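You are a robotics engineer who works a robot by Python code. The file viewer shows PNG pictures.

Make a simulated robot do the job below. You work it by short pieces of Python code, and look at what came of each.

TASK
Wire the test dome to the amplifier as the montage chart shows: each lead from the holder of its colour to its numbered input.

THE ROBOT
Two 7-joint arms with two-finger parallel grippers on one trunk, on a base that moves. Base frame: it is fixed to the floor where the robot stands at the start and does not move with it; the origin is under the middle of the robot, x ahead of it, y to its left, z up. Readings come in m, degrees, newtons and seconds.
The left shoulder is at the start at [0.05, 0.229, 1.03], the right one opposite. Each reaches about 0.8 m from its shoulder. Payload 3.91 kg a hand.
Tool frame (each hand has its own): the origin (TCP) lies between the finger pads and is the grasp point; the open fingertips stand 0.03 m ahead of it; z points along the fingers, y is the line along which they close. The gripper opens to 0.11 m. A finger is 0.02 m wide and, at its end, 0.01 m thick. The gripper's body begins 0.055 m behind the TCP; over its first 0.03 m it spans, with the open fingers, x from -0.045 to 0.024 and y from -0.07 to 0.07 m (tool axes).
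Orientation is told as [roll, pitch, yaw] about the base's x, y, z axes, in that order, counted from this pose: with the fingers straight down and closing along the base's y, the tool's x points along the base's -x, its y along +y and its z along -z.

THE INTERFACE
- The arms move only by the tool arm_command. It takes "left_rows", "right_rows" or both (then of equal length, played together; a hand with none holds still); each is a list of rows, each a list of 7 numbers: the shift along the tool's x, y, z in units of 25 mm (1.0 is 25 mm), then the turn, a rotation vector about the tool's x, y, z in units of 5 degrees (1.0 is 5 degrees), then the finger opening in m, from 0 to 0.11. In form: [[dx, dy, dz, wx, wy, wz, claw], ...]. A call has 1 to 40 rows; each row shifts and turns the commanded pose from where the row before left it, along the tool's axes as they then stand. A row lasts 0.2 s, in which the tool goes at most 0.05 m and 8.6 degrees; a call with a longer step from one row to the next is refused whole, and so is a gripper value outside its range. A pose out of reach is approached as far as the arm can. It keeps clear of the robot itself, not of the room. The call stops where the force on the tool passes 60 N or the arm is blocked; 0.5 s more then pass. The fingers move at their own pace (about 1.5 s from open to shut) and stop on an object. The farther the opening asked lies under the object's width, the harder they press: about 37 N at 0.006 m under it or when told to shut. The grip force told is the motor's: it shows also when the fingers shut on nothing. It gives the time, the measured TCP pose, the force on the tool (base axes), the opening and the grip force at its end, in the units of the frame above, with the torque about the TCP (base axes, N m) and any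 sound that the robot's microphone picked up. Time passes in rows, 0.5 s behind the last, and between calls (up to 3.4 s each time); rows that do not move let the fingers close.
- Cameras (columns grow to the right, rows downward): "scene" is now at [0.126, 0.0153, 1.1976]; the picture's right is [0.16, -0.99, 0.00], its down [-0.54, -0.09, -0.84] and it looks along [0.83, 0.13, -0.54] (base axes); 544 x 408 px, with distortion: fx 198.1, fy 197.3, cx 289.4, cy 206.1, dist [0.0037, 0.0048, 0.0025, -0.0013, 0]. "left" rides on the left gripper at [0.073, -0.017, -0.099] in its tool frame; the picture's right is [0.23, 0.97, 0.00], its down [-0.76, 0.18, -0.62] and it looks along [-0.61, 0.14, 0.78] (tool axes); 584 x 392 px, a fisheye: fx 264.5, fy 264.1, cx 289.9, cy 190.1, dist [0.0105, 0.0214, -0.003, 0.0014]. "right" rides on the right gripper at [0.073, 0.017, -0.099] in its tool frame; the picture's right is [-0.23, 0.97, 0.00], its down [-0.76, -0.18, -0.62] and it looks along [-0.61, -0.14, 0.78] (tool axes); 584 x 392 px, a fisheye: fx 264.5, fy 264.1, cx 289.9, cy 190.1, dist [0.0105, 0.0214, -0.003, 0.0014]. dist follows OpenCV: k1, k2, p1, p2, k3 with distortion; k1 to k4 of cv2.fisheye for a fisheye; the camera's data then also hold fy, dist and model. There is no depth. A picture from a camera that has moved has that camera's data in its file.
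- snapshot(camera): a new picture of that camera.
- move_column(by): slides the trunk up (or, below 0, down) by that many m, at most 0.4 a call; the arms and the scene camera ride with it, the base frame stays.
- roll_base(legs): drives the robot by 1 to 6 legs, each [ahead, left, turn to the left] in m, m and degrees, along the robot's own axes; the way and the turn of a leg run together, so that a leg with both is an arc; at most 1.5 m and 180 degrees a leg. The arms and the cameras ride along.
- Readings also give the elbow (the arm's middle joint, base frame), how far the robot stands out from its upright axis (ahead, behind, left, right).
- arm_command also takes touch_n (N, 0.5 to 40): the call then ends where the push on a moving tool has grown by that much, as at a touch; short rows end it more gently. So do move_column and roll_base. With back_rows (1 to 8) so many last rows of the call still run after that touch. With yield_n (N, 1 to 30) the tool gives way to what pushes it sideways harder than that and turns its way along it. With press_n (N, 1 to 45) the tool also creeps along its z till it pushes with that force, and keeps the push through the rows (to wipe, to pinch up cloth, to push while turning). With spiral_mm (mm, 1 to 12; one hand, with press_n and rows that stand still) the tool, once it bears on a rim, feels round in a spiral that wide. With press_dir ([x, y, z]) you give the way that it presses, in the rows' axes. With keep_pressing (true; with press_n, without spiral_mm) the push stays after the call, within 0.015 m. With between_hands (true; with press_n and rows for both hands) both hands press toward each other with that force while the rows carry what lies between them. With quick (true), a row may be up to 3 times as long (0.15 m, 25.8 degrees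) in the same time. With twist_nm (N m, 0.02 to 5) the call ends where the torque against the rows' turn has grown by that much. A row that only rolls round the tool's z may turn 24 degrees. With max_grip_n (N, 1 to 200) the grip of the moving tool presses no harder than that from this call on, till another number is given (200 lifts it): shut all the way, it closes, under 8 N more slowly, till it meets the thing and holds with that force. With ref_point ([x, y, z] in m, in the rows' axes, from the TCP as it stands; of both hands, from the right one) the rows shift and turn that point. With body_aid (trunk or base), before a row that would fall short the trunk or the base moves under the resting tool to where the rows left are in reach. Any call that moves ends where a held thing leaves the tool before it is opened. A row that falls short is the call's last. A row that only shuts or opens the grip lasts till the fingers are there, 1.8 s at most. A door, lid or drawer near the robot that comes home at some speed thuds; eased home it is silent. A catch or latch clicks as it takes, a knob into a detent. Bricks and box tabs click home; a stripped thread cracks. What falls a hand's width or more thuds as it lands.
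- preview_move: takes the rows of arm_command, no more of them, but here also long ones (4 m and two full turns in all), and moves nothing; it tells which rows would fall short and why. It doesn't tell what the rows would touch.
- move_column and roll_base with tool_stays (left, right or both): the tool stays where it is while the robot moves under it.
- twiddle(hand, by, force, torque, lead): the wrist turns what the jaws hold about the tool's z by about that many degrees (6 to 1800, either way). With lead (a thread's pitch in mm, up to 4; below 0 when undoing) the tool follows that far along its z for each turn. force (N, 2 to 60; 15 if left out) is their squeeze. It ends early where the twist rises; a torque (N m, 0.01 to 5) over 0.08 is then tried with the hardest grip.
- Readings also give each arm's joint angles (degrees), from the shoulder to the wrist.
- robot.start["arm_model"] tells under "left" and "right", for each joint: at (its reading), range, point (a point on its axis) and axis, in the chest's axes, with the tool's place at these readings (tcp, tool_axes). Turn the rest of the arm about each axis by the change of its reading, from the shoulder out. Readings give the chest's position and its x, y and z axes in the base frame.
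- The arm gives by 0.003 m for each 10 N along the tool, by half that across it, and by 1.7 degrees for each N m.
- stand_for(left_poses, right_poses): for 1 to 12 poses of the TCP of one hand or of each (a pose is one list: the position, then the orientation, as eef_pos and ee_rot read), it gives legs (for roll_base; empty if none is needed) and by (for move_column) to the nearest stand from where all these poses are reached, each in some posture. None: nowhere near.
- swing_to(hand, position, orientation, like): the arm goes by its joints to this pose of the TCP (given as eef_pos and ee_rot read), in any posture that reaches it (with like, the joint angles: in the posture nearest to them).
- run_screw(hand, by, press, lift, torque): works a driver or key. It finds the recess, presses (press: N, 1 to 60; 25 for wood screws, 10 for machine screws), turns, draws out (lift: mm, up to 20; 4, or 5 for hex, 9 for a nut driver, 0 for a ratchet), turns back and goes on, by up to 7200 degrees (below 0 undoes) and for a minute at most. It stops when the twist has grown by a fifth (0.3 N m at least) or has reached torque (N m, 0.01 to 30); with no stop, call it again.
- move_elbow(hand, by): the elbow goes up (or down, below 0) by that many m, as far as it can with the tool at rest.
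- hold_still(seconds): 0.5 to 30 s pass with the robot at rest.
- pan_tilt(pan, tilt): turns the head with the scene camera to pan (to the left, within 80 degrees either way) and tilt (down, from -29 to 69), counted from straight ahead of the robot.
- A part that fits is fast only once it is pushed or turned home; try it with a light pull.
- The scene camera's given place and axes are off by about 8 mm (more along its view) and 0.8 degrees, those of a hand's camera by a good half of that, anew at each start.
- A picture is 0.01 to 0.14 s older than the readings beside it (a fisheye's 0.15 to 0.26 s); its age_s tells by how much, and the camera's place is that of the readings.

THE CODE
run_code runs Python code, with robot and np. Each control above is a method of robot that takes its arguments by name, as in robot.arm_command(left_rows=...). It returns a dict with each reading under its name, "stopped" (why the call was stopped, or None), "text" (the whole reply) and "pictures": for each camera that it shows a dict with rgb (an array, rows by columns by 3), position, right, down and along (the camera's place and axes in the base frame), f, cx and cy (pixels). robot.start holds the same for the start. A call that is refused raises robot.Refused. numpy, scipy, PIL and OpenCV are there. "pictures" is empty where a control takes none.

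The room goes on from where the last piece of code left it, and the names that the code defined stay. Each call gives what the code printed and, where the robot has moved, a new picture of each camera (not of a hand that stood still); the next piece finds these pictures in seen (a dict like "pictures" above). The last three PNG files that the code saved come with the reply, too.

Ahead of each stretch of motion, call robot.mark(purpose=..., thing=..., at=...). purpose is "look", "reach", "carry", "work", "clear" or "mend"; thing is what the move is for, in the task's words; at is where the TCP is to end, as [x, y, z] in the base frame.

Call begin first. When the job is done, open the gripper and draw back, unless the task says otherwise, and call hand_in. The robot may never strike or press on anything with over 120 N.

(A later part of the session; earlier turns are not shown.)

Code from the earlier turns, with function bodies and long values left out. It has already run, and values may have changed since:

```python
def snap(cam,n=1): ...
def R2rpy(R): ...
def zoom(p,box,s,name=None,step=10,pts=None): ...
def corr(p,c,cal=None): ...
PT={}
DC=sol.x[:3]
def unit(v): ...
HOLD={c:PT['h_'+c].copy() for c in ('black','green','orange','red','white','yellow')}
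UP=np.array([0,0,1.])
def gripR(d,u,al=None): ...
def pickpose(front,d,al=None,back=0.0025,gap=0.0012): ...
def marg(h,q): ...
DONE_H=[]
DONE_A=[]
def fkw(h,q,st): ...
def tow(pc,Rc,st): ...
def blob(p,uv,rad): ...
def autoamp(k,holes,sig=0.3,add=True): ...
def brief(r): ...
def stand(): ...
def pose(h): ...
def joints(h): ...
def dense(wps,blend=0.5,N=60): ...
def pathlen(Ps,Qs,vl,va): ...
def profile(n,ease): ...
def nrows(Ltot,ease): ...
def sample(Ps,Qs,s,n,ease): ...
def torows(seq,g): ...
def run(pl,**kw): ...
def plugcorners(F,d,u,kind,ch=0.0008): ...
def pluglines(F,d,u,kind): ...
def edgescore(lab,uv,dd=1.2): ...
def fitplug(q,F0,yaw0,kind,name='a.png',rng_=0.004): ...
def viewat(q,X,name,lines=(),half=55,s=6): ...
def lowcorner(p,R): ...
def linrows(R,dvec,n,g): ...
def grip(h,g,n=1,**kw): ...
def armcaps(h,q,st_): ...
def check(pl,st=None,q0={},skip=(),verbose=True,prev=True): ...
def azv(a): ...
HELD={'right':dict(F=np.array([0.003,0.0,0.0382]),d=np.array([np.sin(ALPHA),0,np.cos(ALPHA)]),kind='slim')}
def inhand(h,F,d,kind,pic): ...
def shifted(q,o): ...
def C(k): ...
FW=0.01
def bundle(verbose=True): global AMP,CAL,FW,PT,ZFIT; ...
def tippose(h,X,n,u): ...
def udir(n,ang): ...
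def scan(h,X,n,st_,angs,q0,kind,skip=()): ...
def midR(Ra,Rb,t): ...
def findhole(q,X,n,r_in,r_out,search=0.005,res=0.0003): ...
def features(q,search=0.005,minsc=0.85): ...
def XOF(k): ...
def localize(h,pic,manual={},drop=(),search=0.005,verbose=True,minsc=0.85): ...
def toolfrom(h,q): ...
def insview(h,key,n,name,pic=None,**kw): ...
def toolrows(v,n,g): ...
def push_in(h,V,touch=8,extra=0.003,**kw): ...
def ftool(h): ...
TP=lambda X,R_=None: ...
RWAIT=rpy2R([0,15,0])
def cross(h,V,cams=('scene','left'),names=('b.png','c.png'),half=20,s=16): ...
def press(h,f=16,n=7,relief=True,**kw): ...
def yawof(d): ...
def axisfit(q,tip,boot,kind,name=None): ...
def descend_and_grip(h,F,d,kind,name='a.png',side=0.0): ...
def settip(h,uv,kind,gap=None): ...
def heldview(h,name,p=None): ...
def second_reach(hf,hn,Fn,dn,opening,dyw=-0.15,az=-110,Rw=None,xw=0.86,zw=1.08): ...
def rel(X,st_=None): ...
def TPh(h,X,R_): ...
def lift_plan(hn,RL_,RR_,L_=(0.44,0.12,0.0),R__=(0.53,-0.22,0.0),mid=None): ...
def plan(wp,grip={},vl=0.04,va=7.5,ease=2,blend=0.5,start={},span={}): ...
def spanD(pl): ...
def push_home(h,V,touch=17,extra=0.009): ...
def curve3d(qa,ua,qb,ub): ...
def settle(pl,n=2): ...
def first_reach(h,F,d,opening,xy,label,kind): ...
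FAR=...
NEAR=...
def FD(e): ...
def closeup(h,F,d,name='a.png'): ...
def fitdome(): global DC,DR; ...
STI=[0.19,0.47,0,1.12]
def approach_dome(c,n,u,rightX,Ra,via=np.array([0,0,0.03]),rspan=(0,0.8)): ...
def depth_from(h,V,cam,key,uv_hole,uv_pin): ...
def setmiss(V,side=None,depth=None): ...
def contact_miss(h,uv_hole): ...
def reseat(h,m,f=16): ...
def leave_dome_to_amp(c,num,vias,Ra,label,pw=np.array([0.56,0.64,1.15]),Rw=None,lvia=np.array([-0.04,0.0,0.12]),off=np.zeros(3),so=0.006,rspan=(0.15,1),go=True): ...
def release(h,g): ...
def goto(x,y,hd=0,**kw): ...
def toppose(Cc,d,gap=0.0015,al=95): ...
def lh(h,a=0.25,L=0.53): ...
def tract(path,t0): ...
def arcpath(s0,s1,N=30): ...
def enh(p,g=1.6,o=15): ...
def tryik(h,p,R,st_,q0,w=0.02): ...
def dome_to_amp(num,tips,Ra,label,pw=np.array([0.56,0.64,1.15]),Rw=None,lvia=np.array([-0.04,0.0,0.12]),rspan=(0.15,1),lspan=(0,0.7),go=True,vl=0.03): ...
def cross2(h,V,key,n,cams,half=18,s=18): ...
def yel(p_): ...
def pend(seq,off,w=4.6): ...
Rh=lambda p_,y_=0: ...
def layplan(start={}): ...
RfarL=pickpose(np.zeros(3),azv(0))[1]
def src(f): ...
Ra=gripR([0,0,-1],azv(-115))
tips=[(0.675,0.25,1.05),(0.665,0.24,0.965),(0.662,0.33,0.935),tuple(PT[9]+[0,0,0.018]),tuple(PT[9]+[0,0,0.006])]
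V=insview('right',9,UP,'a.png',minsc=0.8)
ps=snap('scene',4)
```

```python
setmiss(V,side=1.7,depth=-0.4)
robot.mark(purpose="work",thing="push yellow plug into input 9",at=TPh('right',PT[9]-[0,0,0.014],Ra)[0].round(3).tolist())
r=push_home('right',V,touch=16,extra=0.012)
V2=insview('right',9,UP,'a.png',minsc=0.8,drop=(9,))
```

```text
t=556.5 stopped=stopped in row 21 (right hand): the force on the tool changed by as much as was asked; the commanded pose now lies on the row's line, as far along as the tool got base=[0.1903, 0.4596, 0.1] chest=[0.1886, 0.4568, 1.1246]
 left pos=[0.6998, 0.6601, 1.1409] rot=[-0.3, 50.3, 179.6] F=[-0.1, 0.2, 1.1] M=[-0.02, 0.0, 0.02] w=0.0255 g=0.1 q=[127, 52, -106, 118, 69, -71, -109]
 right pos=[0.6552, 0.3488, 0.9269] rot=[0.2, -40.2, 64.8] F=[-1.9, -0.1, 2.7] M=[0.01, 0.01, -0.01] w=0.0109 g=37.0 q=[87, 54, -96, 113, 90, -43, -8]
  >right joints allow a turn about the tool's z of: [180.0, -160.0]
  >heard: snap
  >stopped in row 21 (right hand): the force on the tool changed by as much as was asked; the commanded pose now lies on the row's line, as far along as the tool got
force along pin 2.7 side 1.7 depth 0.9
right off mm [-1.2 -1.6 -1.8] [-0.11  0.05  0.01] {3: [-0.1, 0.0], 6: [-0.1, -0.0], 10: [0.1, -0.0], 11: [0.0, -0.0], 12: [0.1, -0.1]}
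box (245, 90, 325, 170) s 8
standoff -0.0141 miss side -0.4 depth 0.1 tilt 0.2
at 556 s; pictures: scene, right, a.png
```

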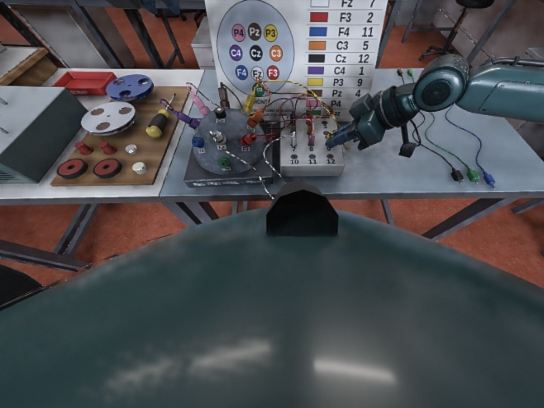

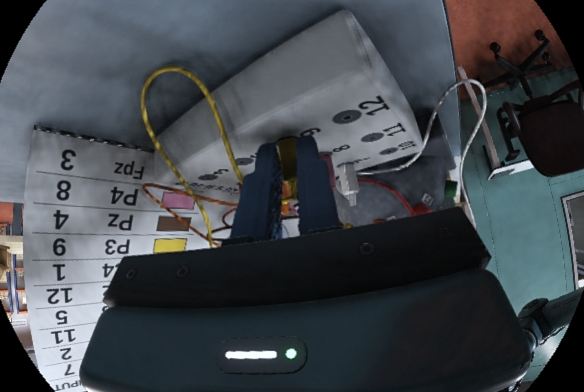

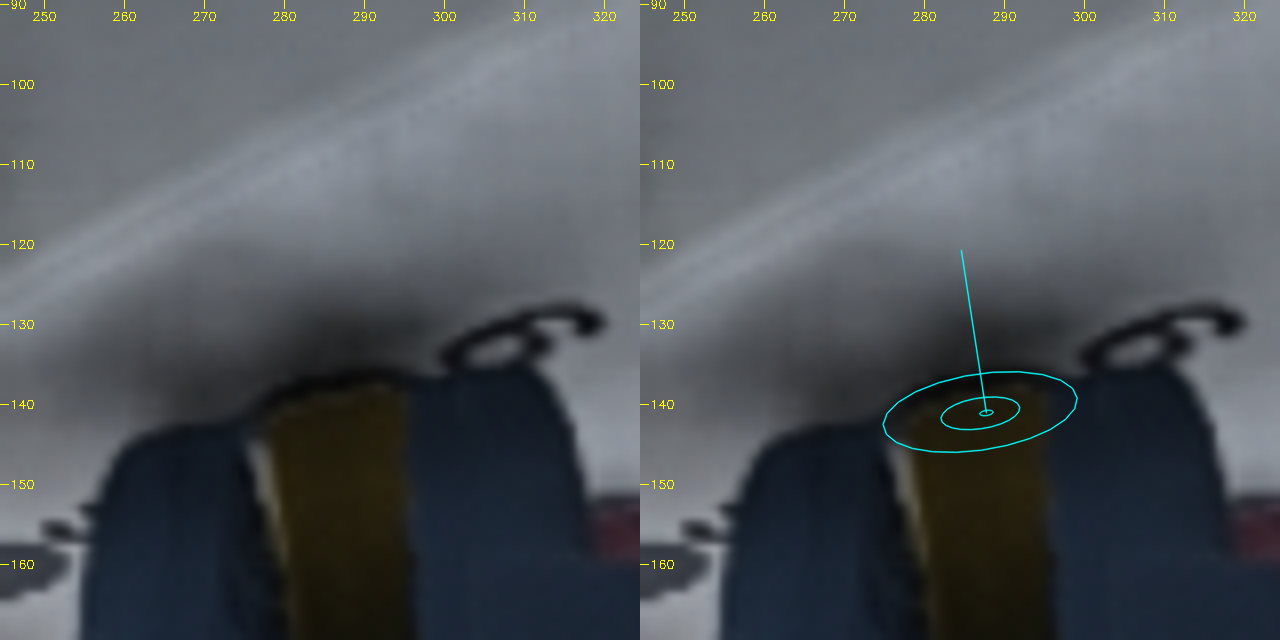

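```python
DONE_A.append(9)
robot.mark(purpose="clear",thing="yellow lead's plug",at=[0.56,0.27,1.13])
r=release('right',0.022)
p,R=pose('right')
pl=plan({'right':[(p-R[:,2]*0.05+[0,0,0.015],R),(np.array([0.60,0.28,1.07]),midR(R,RWAIT,0.5)),(np.array([0.56,0.27,1.13]),RWAIT)]},grip={'right':0.024},vl=0.035)
check(pl,prev=False); r=run(pl)
ps=snap('scene',4); zoom(enh(ps,1.2,0),(150,40,400,220),4,'b.png')
```

```text
t=557.0 stopped=None base=[0.1904, 0.4596, 0.1] chest=[0.1889, 0.4568, 1.1247]
 left pos=[0.7001, 0.66, 1.1408] rot=[-0.3, 50.3, 179.6] F=[0.3, -0.4, -0.2] M=[-0.01, 0.0, 0.01] w=0.0255 g=0.0 q=[127, 52, -106, 118, 69, -71, -109]
 right pos=[0.6563, 0.3476, 0.9267] rot=[0.2, -40.1, 64.8] F=[-0.4, -0.6, -0.1] M=[0.02, 0.01, 0.02] w=0.0216 g=0.1 q=[86, 54, -96, 113, 90, -43, -8]
  >right joints allow a turn about the tool's z of: [180.0, -160.0]
right rows 15 marg 9 err 0.000 q [ 126.   43. -102.  102.  131. -106.   60.] {'fing': (0.004, 'a9', 0), 'body': (0.074, 'amp', 0), 'cam': (0.094, 'table', 0), 'arm': (0.121, 'a9', 0)}
arm-arm 0.224 at 14
t=560.5 stopped=None base=[0.1904, 0.4596, 0.1] chest=[0.189, 0.4567, 1.1241]
 left pos=[0.7003, 0.66, 1.1404] rot=[-0.3, 50.2, 179.6] F=[-0.5, 0.4, 0.0] M=[0.05, 0.02, 0.0] w=0.0255 g=0.0 q=[127, 52, -106, 118, 69, -71, -109]
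 right pos=[0.5617, 0.2735, 1.1279] rot=[-0.3, 15.0, 0.2] F=[0.7, 0.2, -0.7] M=[-0.03, -0.04, -0.02] w=0.0238 g=0.1 q=[121, 43, -96, 102, 129, -108, 63]
  >right joints allow a turn about the tool's z of: [130.0, -240.0]
at 560 s; pictures: scene, right, b.png
```

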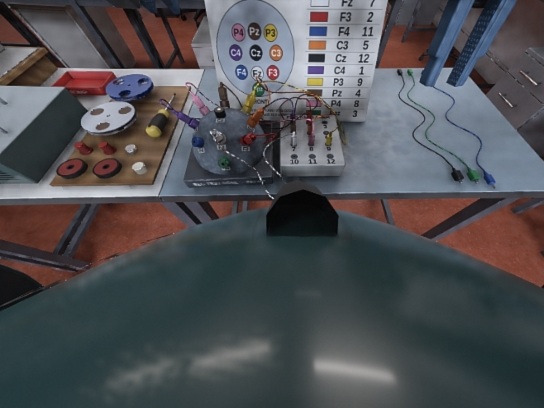

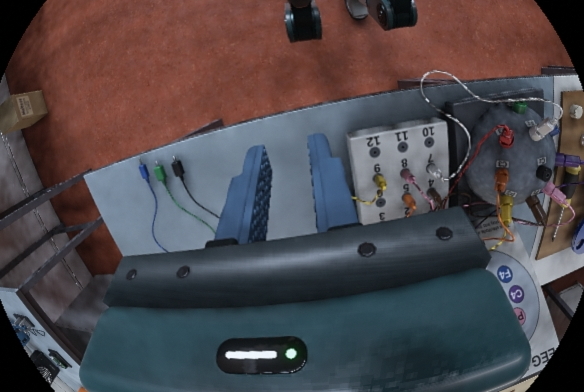

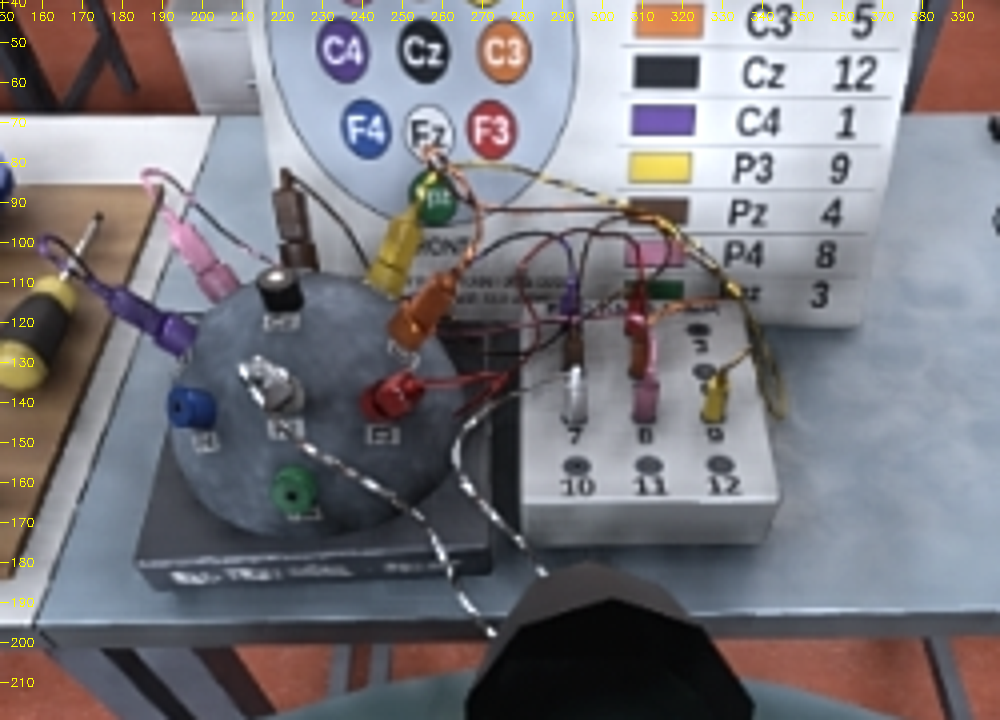

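```python
print(FAR.get('blue'),NEAR.get('blue'))
Ff,df=FD(FAR['blue']); Fn,dn=FD(NEAR['blue'])
for st_ in ([0.30,-0.07,0,1.12],[0.31,-0.10,0,1.12],[0.31,-0.13,0,1.12],[0.31,-0.10,0,1.09]):
    print(st_)
    tryik('left',*pickpose(Ff,df),st_,[77,15,-92,73,34,-52,-112]); tryik('right',*pickpose(Fn,dn),st_,[90,3,-113,73,143,-92,60])
```

```text
([1.083, -0.02], 0) ([0.58, -0.02], 183)
[0.3, -0.07, 0, 1.12]
left [ 1.05  -0.02   0.878] [  0.  50. 180.] [  77.   -1.  -87.   34.   40.  -44. -125.] 0.000 0.0 m 22.0 {'fing': (0.001, 'table'), 'body': (0.029, 'table'), 'cam': (0.128, 'table'), 'arm': (0.075, 'table')}
right [ 0.613 -0.018  0.878] [ 0. 50.  3.] [ 78.   2. -96.  73. 127. -99.  70.] 0.000 0.0 m 16.0 {'fing': (0.001, 'table'), 'body': (0.029, 'table'), 'cam': (0.128, 'table'), 'arm': (0.075, 'table')}
[0.31, -0.1, 0, 1.12]
left [ 1.05  -0.02   0.878] [  0.  50. 180.] [  77.    8.  -87.   46.   39.  -47. -122.] 0.000 0.0 m 31.0 {'fing': (0.001, 'table'), 'body': (0.029, 'table'), 'cam': (0.128, 'table'), 'arm': (0.075, 'table')}
right [ 0.613 -0.018  0.878] [ 0. 50.  3.] [ 77.  -3. -95.  70. 126. -99.  72.] 0.000 0.0 m 16.0 {'fing': (0.001, 'table'), 'body': (0.029, 'table'), 'cam': (0.128, 'table'), 'arm': (0.075, 'table')}
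[0.31, -0.13, 0, 1.12]
left [ 1.05  -0.02   0.878] [  0.  50. 180.] [  77.   12.  -88.   50.   39.  -46. -122.] 0.000 0.0 m 35.0 {'fing': (0.001, 'table'), 'body': (0.029, 'table'), 'cam': (0.128, 'table'), 'arm': (0.075, 'table')}
right [ 0.613 -0.018  0.878] [ 0. 50.  3.] [  75.   -9.  -92.   63.  124. -101.   72.] 0.000 0.0 m 14.0 {'fing': (0.001, 'table'), 'body': (0.029, 'table'), 'cam': (0.128, 'table'), 'arm': (0.075, 'table')}
[0.31, -0.1, 0, 1.09]
left [ 1.05  -0.02   0.878] [  0.  50. 180.] [  79.    9.  -87.   49.   41.  -50. -123.] 0.000 0.0 m 32.0 {'fing': (0.001, 'table'), 'body': (0.029, 'table'), 'cam': (0.128, 'table'), 'arm': (0.075, 'table')}
right [ 0.613 -0.018  0.878] [ 0. 50.  3.] [  79.   -3.  -93.   72.  128. -100.   74.] 0.000 0.0 m 15.0 {'fing': (0.001, 'table'), 'body': (0.029, 'table'), 'cam': (0.128, 'table'), 'arm': (0.075, 'table')}
at 560 s; pictures: none, as the robot has not moved
```

```python
robot.mark(purpose="reach",thing="blue lead's thick electrode",at=pickpose(Ff,df)[0].round(3).tolist())
r=goto(0.305,-0.085,0)
pl_=snap('left',4); pr=snap('right',4); ps=snap('scene',4)
ql=corr(pl_,'left'); qr=corr(pr,'right'); qs=corr(ps,'scene')
viewat(ql,Ff-df*0.012,'a.png',pluglines(Ff,df,UP,'thick'),half=30,s=10); viewat(qr,Fn-dn*0.012,'b.png',pluglines(Fn,dn,UP,'slim'),half=35,s=9)
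```

```text
t=565.7 stopped=None base=[0.3019, -0.0806, 0.2] chest=[0.3039, -0.0767, 1.1251]
 left pos=[0.8161, 0.1261, 1.1409] rot=[-0.3, 50.3, 179.6] F=[-0.3, -0.5, -0.1] M=[0.0, 0.0, 0.01] w=0.0255 g=0.0 q=[127, 52, -106, 118, 69, -71, -109]
 right pos=[0.6748, -0.2603, 1.1284] rot=[-0.4, 14.9, 0.2] F=[0.1, 0.2, 0.0] M=[-0.01, 0.01, -0.03] w=0.0238 g=0.0 q=[121, 43, -96, 102, 129, -108, 63]
box (327, 68, 387, 128) s 10
box (411, 4, 481, 74) s 9
at 566 s; pictures: scene, right, left, a.png, b.png
```

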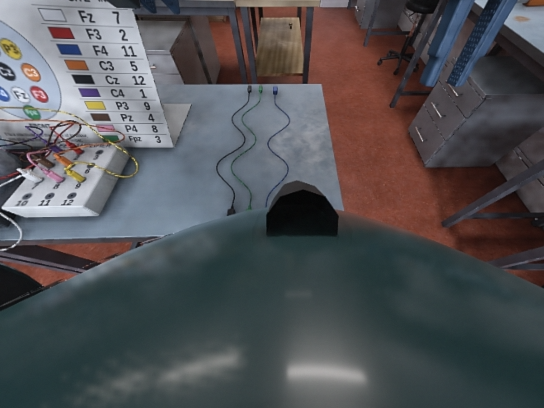

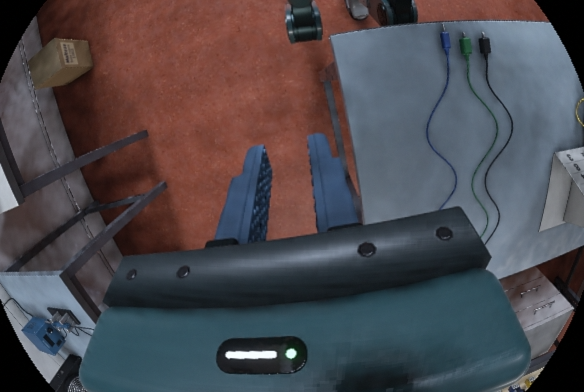

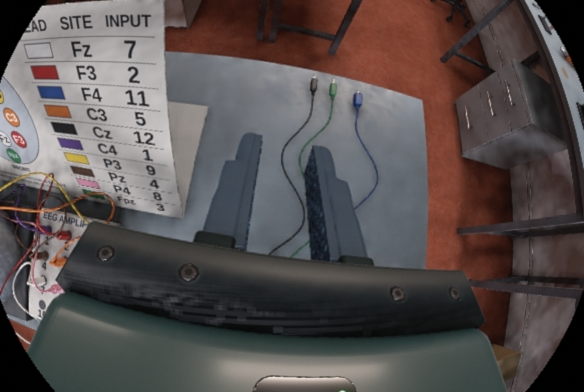

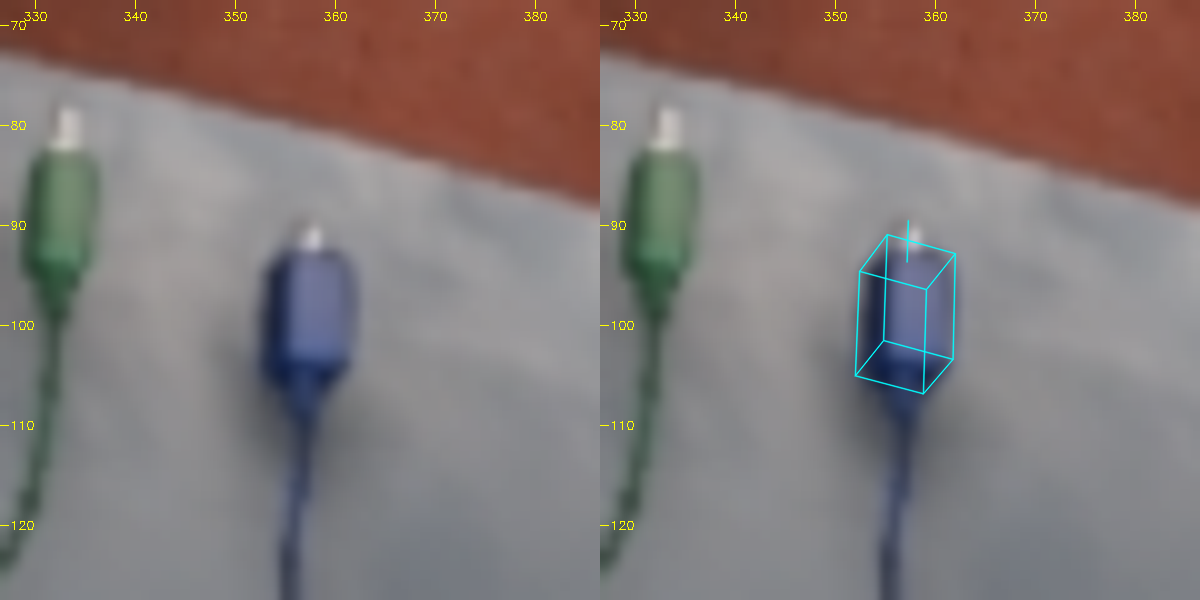

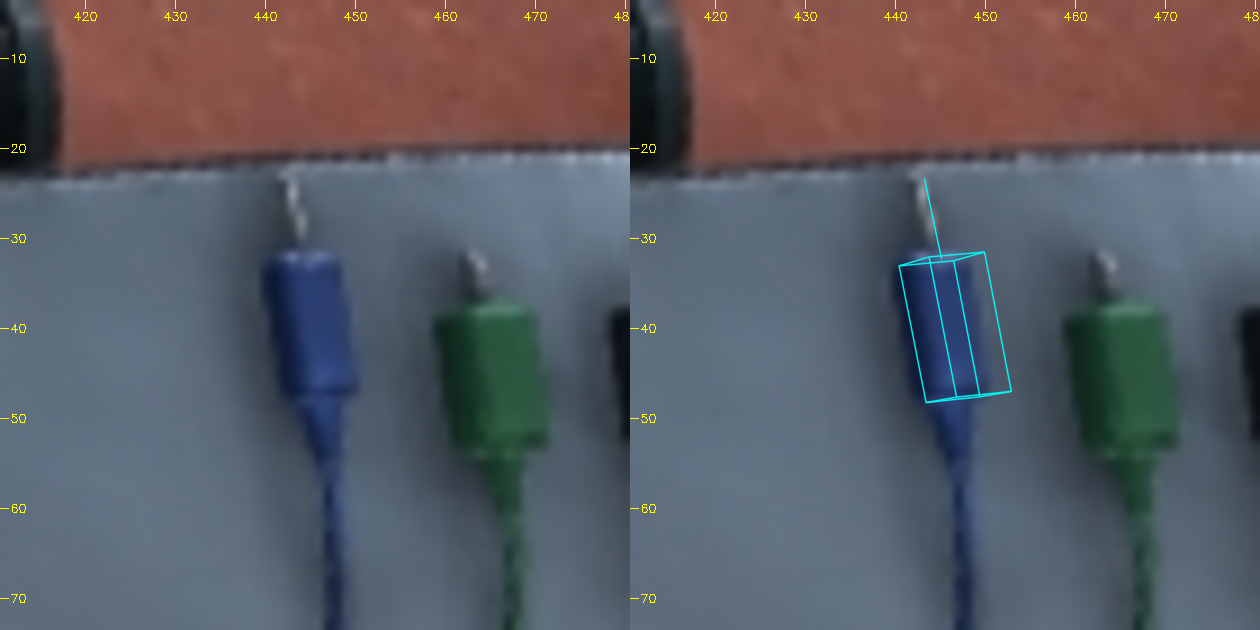

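```python
Fn,dn=axisfit(qr,(442.4,22.7),(447.2,54.5),'slim')
Ff=Ff+np.array([-0.001,-0.0005,0]); pg,Rg=pickpose(Ff,df)
pl=plan({'left':[(pg+np.array([-0.04,0.015,0.10]),Rg),(pg+np.array([-0.003,0,0.028]),Rg)]},grip={'left':0.026},vl=0.035)
check(pl,prev=False)
r=run(settle(pl,1)); pic=closeup('left',Ff,df)
```

```text
plug front [ 0.579  -0.0216  0.8555] yaw 180.0 len 0.0496
left rows 13 marg 26 err 0.000 q [  79.    4.  -86.   43.   40.  -49. -123.] {'fing': (0.029, 'table', 12), 'body': (0.057, 'table', 12), 'cam': (0.154, 'chart', 5), 'arm': (0.103, 'table', 12)}
arm-arm 0.187 at 6
t=568.7 stopped=None base=[0.3019, -0.0807, 0.2] chest=[0.3041, -0.077, 1.1249]
 left pos=[1.0484, -0.022, 0.9066] rot=[0.2, 50.1, -179.8] F=[-0.5, -0.4, -0.1] M=[-0.01, -0.01, -0.01] w=0.0255 g=0.0 q=[87, 2, -110, 42, 58, -42, -116]
 right pos=[0.675, -0.2606, 1.1283] rot=[-0.4, 14.9, 0.3] F=[-0.5, -0.1, -0.3] M=[0.01, 0.02, 0.01] w=0.0238 g=0.0 q=[122, 43, -96, 102, 129, -108, 63]
  >left joints allow a turn about the tool's z of: [60.0, -330.0]
at 569 s; pictures: scene, left, a.png
```

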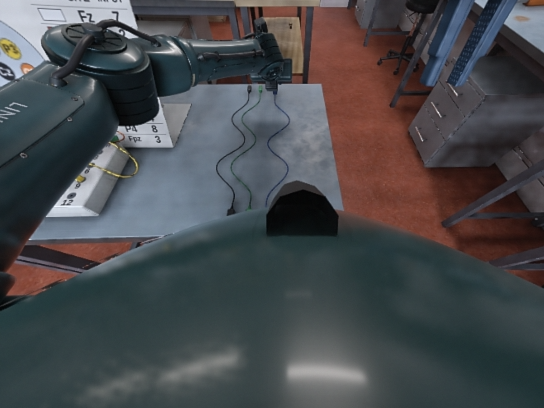

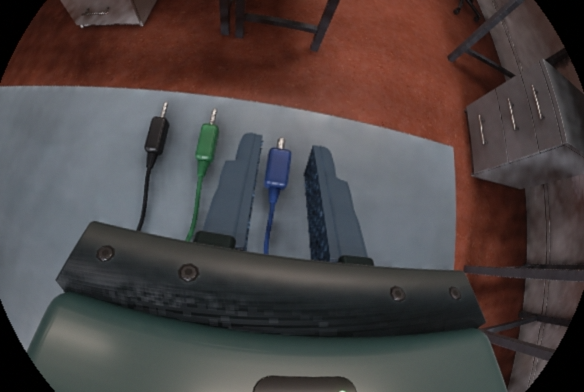

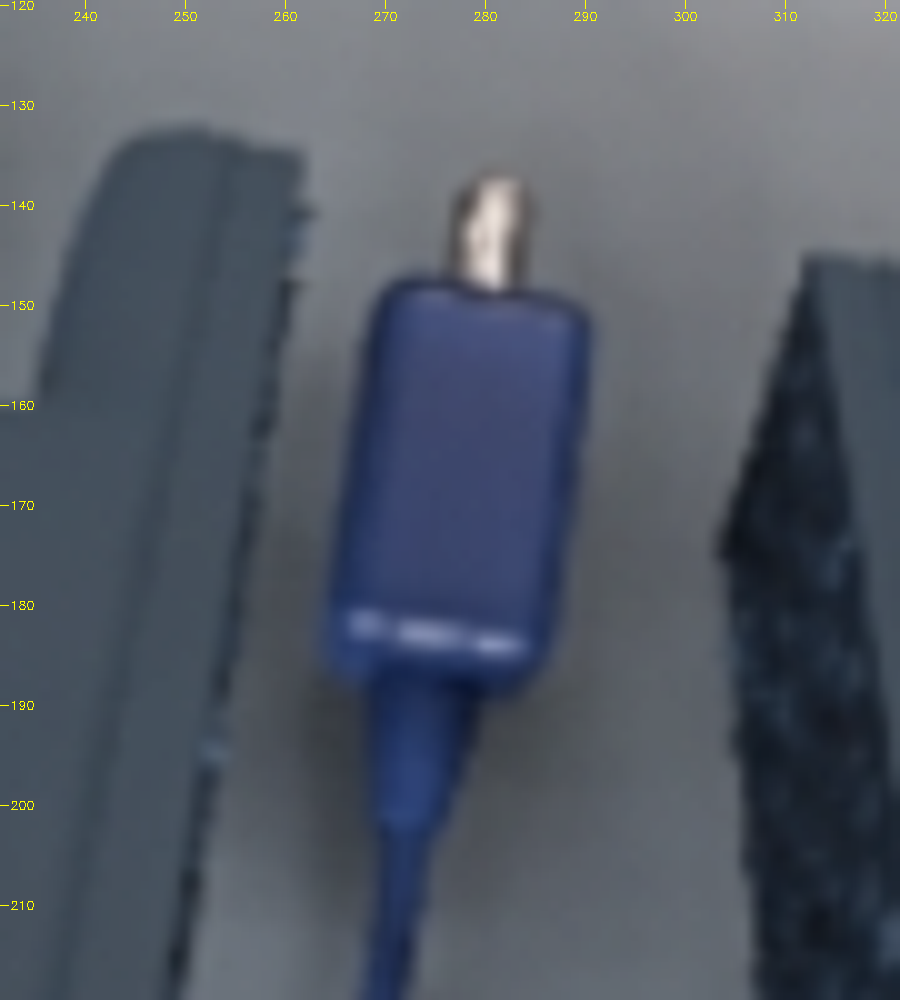

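```python
F,d=axisfit(corr(pic,'left'),(281.2,136.9),(272.0,202),'thick','b.png')
descend_and_grip('left',F,d,'thick')
```

```text
plug front [ 1.0834 -0.0196  0.857 ] yaw 0.6 len 0.0450
box (221, 112, 331, 222) s 6
t=572.2 stopped=None base=[0.3019, -0.0807, 0.2] chest=[0.304, -0.077, 1.1249]
 left pos=[1.0499, -0.0197, 0.8774] rot=[-0.3, 50.0, -179.4] F=[-1.4, 0.2, -0.8] M=[0.01, 0.01, -0.01] w=0.0255 g=0.0 q=[84, -1, -110, 37, 56, -40, -115]
 right pos=[0.6749, -0.2606, 1.1283] rot=[-0.4, 14.9, 0.2] F=[-1.3, 0.6, 0.4] M=[0.02, -0.01, 0.03] w=0.0238 g=0.0 q=[122, 43, -96, 102, 129, -108, 63]
  >left joints allow a turn about the tool's z of: [60.0, -330.0]
  >a touch in row 12; it went on from row 15
low corner z 0.8502
t=573.2 stopped=None base=[0.3019, -0.0807, 0.2] chest=[0.304, -0.077, 1.1249]
 left pos=[1.0499, -0.0198, 0.8777] rot=[-0.3, 50.0, -179.4] F=[-0.7, -0.1, 0.4] M=[-0.02, 0.0, -0.01] w=0.0139 g=36.8 q=[84, -1, -110, 37, 56, -40, -115]
 right pos=[0.6749, -0.2606, 1.1283] rot=[-0.4, 14.9, 0.2] F=[0.3, 0.6, 0.4] M=[0.03, 0.01, 0.0] w=0.0238 g=0.1 q=[122, 43, -96, 102, 129, -108, 63]
  >left joints allow a turn about the tool's z of: [60.0, -330.0]
left tip [0.0099 0.0001 0.0466] front [0.0035 0.0001 0.039 ]
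at 573 s; pictures: scene, left, b.png, a.png
```

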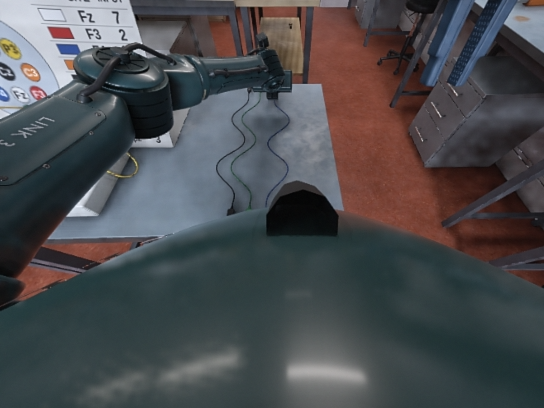

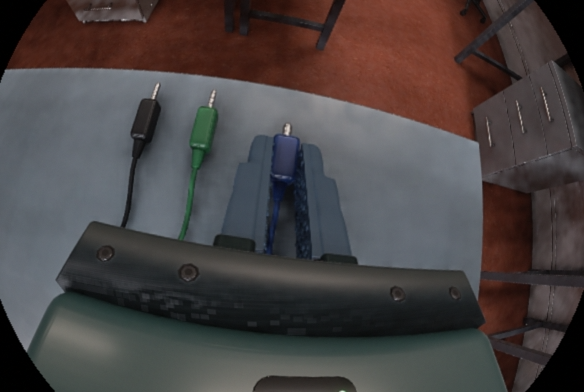

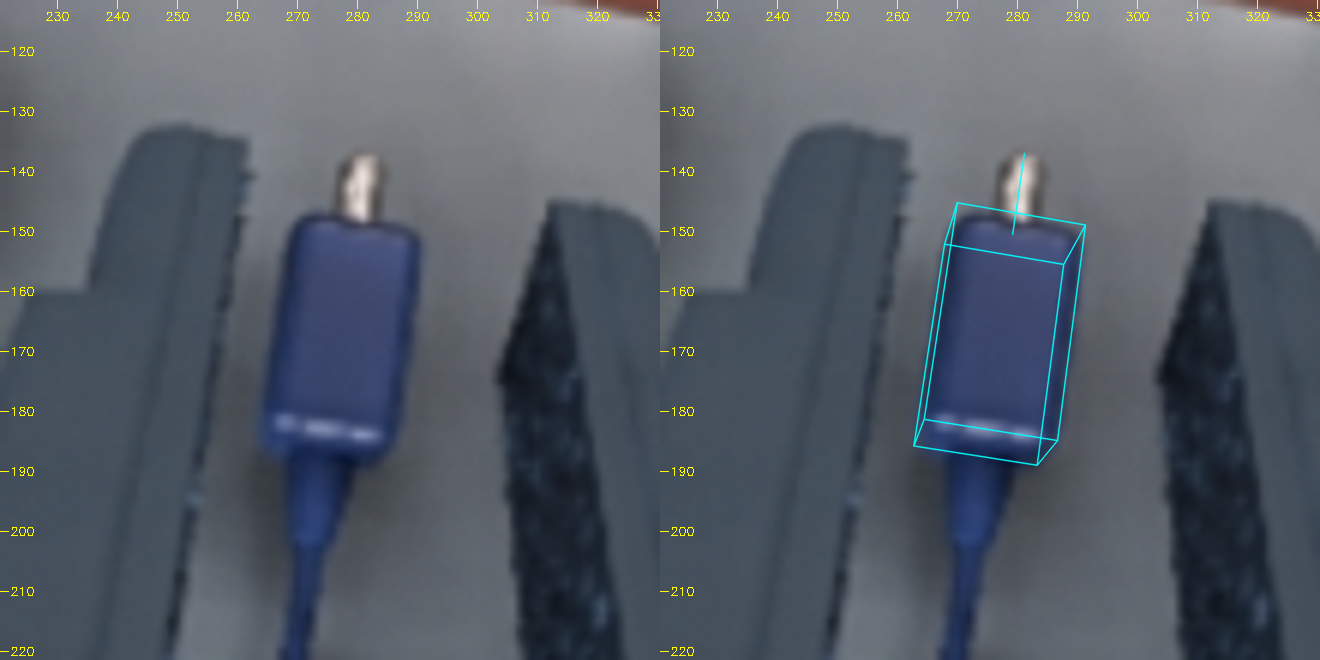

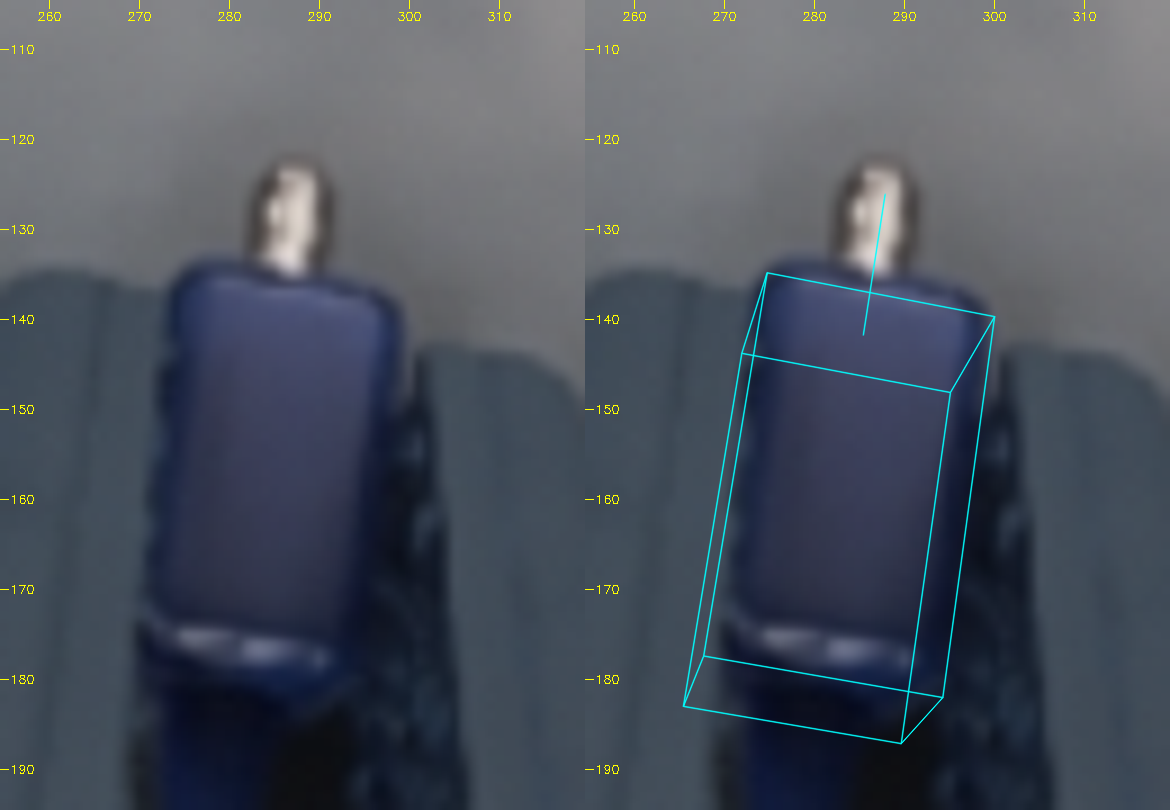

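```python
settip('left',(287.6,122.3),'thick')
c='blue'; n=unit(HOLD[c]-DC); print(n,np.linalg.norm(HOLD[c]-DC),[round(np.linalg.norm(v-DC),4) for v in HOLD.values()]); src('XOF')
scan('left',HOLD[c],n,STI,[-120,-90,-60,-40,-20,0,20,40,60,90],[80,20,-90,90,60,-70,-60],'thick',('h'+c,))
for a in (-40,0,40): print(a,R2rpy(gripR(-n,udir(n,a))))
```

```text
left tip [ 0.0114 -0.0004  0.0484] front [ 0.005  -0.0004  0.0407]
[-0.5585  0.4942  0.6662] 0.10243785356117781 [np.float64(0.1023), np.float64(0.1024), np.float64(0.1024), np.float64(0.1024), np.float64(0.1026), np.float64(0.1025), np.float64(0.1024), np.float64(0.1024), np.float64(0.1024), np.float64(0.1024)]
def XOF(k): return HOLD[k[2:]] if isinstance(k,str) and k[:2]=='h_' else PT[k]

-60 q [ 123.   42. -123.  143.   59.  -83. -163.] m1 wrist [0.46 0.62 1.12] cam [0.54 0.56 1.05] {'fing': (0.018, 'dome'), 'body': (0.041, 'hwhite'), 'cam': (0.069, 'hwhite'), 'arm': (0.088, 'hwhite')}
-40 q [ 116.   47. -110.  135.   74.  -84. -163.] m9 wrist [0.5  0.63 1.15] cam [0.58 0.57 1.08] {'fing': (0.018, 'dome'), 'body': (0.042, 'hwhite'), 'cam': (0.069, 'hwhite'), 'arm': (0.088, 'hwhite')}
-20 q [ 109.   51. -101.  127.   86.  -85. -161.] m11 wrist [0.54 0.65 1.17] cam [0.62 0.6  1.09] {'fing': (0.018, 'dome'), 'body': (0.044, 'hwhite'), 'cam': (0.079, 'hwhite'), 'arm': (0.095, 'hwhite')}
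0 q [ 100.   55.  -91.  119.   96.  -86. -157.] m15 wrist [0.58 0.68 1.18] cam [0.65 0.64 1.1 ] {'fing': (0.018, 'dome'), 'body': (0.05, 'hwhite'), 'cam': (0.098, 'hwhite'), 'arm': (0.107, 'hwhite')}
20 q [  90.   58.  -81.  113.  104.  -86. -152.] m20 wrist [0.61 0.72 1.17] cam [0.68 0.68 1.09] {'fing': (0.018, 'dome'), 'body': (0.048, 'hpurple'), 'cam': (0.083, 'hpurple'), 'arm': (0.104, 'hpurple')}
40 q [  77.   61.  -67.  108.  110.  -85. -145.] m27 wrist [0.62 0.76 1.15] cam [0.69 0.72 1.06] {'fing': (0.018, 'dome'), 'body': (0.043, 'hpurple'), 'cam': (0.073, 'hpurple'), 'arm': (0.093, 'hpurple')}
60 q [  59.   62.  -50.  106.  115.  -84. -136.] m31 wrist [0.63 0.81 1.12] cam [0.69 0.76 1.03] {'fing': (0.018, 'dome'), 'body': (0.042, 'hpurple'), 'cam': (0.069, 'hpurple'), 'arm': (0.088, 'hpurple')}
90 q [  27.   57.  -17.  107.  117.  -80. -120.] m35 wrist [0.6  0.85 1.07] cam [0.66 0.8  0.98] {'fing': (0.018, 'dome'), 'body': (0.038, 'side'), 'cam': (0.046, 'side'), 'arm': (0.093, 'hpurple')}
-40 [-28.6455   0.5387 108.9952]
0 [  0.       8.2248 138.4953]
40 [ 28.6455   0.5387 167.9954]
at 573 s; pictures: none, as the robot has not moved
```

```python
u=udir(n,30); Ri=gripR(-n,u); print(R2rpy(Ri))
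p,R=pose('left'); prr,Rr=pose('right'); pn,Rn=pickpose(Fn,dn)
Rw=Ri
wf=[(p+np.array([-0.03,0,0.07]),R),(np.array([0.92,0.03,1.05]),midR(R,Rw,0.4)),(np.array([0.78,0.15,1.09]),Rw)]
wn=[(np.array([0.655,Fn[1]-0.13,1.04]),midR(Rr,Rn,0.7)),(pn+np.array([0.01,-0.02,0.07]),Rn),(pn+np.array([0.003,0,0.028]),Rn)]
pl=plan({'left':wf,'right':wn},grip={'right':0.022},vl=0.03,va=7,span={'left':(0,0.8),'right':(0.25,1)})
check(pl)
print(np.round([np.linalg.norm(a[0]+a[1]@HELD['left']['F']-Fn) for a in pl['seq']['left']],2))
```

```text
[ 21.9446   3.8141 161.069 ]
left rows 20 marg 15 err 0.000 q [ 101.   51.  -80.   88.  116.  -97. -157.] {'fing': (0.009, 'table', 0), 'body': (0.037, 'table', 0), 'cam': (0.09, 'chart', 14), 'arm': (0.082, 'table', 0)}
right rows 20 marg 10 err 0.000 q [ 80.   3. -94.  76. 129. -97.  74.] {'fing': (0.029, 'table', 19), 'body': (0.057, 'table', 19), 'cam': (0.156, 'table', 19), 'arm': (0.103, 'table', 19)}
arm-arm 0.099 at 19
preview: every row is in reach
[0.51 0.5  0.49 0.48 0.47 0.45 0.44 0.42 0.41 0.39 0.38 0.36 0.35 0.34 0.33 0.32 0.32 0.32 0.32 0.32 0.32]
at 573 s; pictures: scene
```

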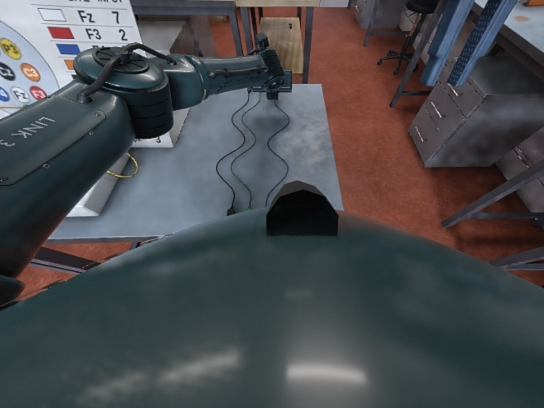

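```python
wf=[(p+np.array([-0.025,0,0.07]),R),(np.array([0.93,0.03,1.06]),midR(R,Rw,0.4)),(np.array([0.81,0.13,1.12]),Rw)]
pl=plan({'left':wf,'right':wn},grip={'right':0.022},vl=0.03,va=7,span={'left':(0,0.8),'right':(0.2,1)})
check(pl,prev=False)
print(np.round([np.linalg.norm(a[0]+a[1]@HELD['left']['F']-Fn) for a in pl['seq']['left']],2))
robot.mark(purpose="reach",thing="blue lead's slim plug",at=pn.round(3).tolist())
r=run(settle(pl,1))
pic=closeup('right',Fn,dn)
```

```text
left rows 20 marg 14 err 0.000 q [ 105.   43.  -81.   77.  117. -100. -158.] {'fing': (0.009, 'table', 0), 'body': (0.036, 'table', 0), 'cam': (0.105, 'chart', 15), 'arm': (0.082, 'table', 0)}
right rows 20 marg 10 err 0.000 q [ 80.   3. -94.  76. 129. -97.  74.] {'fing': (0.029, 'table', 19), 'body': (0.057, 'table', 19), 'cam': (0.156, 'table', 19), 'arm': (0.103, 'table', 19)}
arm-arm 0.097 at 18
[0.51 0.5  0.5  0.49 0.48 0.46 0.45 0.44 0.43 0.41 0.4  0.39 0.37 0.36 0.36 0.35 0.35 0.35 0.35 0.35 0.35]
t=577.8 stopped=None base=[0.3019, -0.0807, 0.2] chest=[0.3035, -0.0765, 1.1272]
 left pos=[0.8127, 0.1289, 1.1217] rot=[21.9, 3.8, 160.8] F=[-0.4, -0.3, 0.0] M=[0.0, 0.02, 0.02] w=0.0139 g=37.0 q=[108, 42, -87, 76, 120, -98, -160]
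 right pos=[0.6167, -0.022, 0.9062] rot=[-0.2, 50.0, -0.2] F=[1.1, -1.0, 0.6] M=[0.02, -0.02, 0.03] w=0.0216 g=0.1 q=[88, 2, -105, 76, 139, -92, 68]
  >left joints allow a turn about the tool's z of: [10.0, -350.0]
  >right joints allow a turn about the tool's z of: [120.0, -250.0]
at 578 s; pictures: scene, right, left, a.png
```

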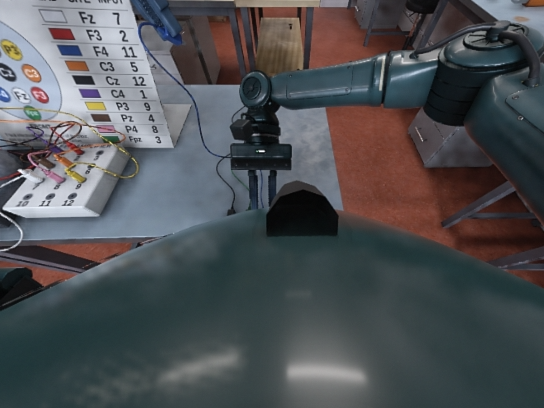

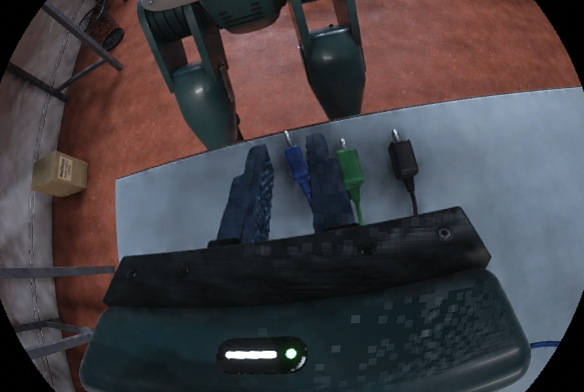

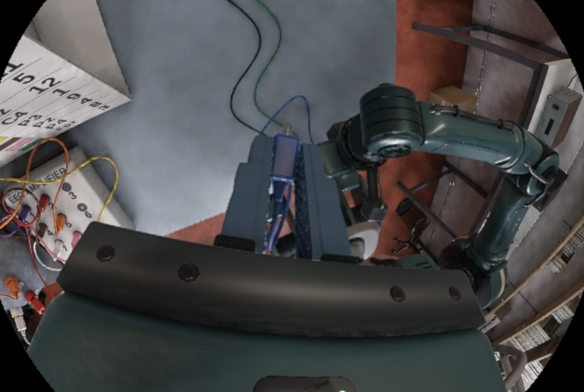

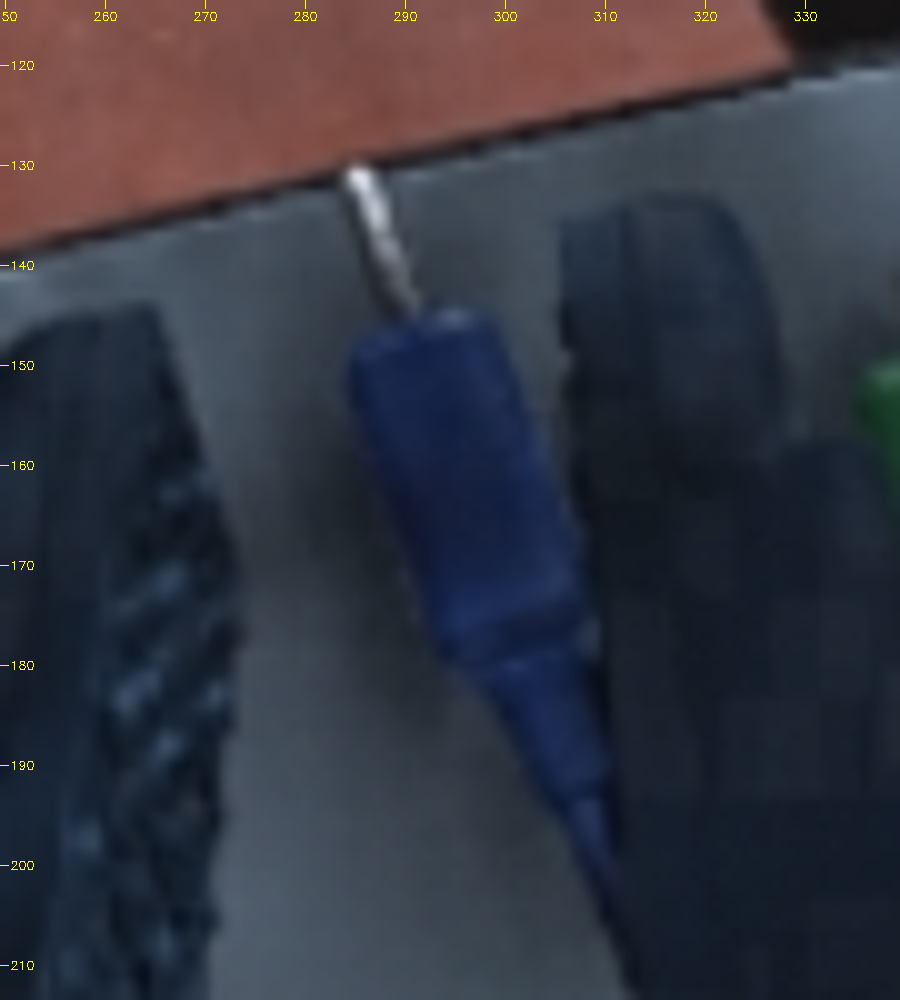

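```python
q=corr(pic,'right')
F,d=axisfit(q,(284.8,130.0),(308.2,193.6),'slim','b.png')
zoom(enh(q,1.4,5),(270,110,430,240),7,'a.png')
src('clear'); print(FW)
```

```text
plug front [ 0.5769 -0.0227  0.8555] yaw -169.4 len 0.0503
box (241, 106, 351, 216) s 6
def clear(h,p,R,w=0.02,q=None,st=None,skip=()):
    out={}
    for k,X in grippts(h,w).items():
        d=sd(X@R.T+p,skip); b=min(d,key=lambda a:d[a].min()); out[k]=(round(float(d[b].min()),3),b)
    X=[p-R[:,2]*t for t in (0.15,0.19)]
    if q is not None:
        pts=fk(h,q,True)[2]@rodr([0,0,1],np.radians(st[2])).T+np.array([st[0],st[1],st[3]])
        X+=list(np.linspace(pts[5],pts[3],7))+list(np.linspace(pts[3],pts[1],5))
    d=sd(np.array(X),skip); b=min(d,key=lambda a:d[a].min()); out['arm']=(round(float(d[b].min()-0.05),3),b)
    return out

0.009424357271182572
at 578 s; pictures: b.png, a.png
```

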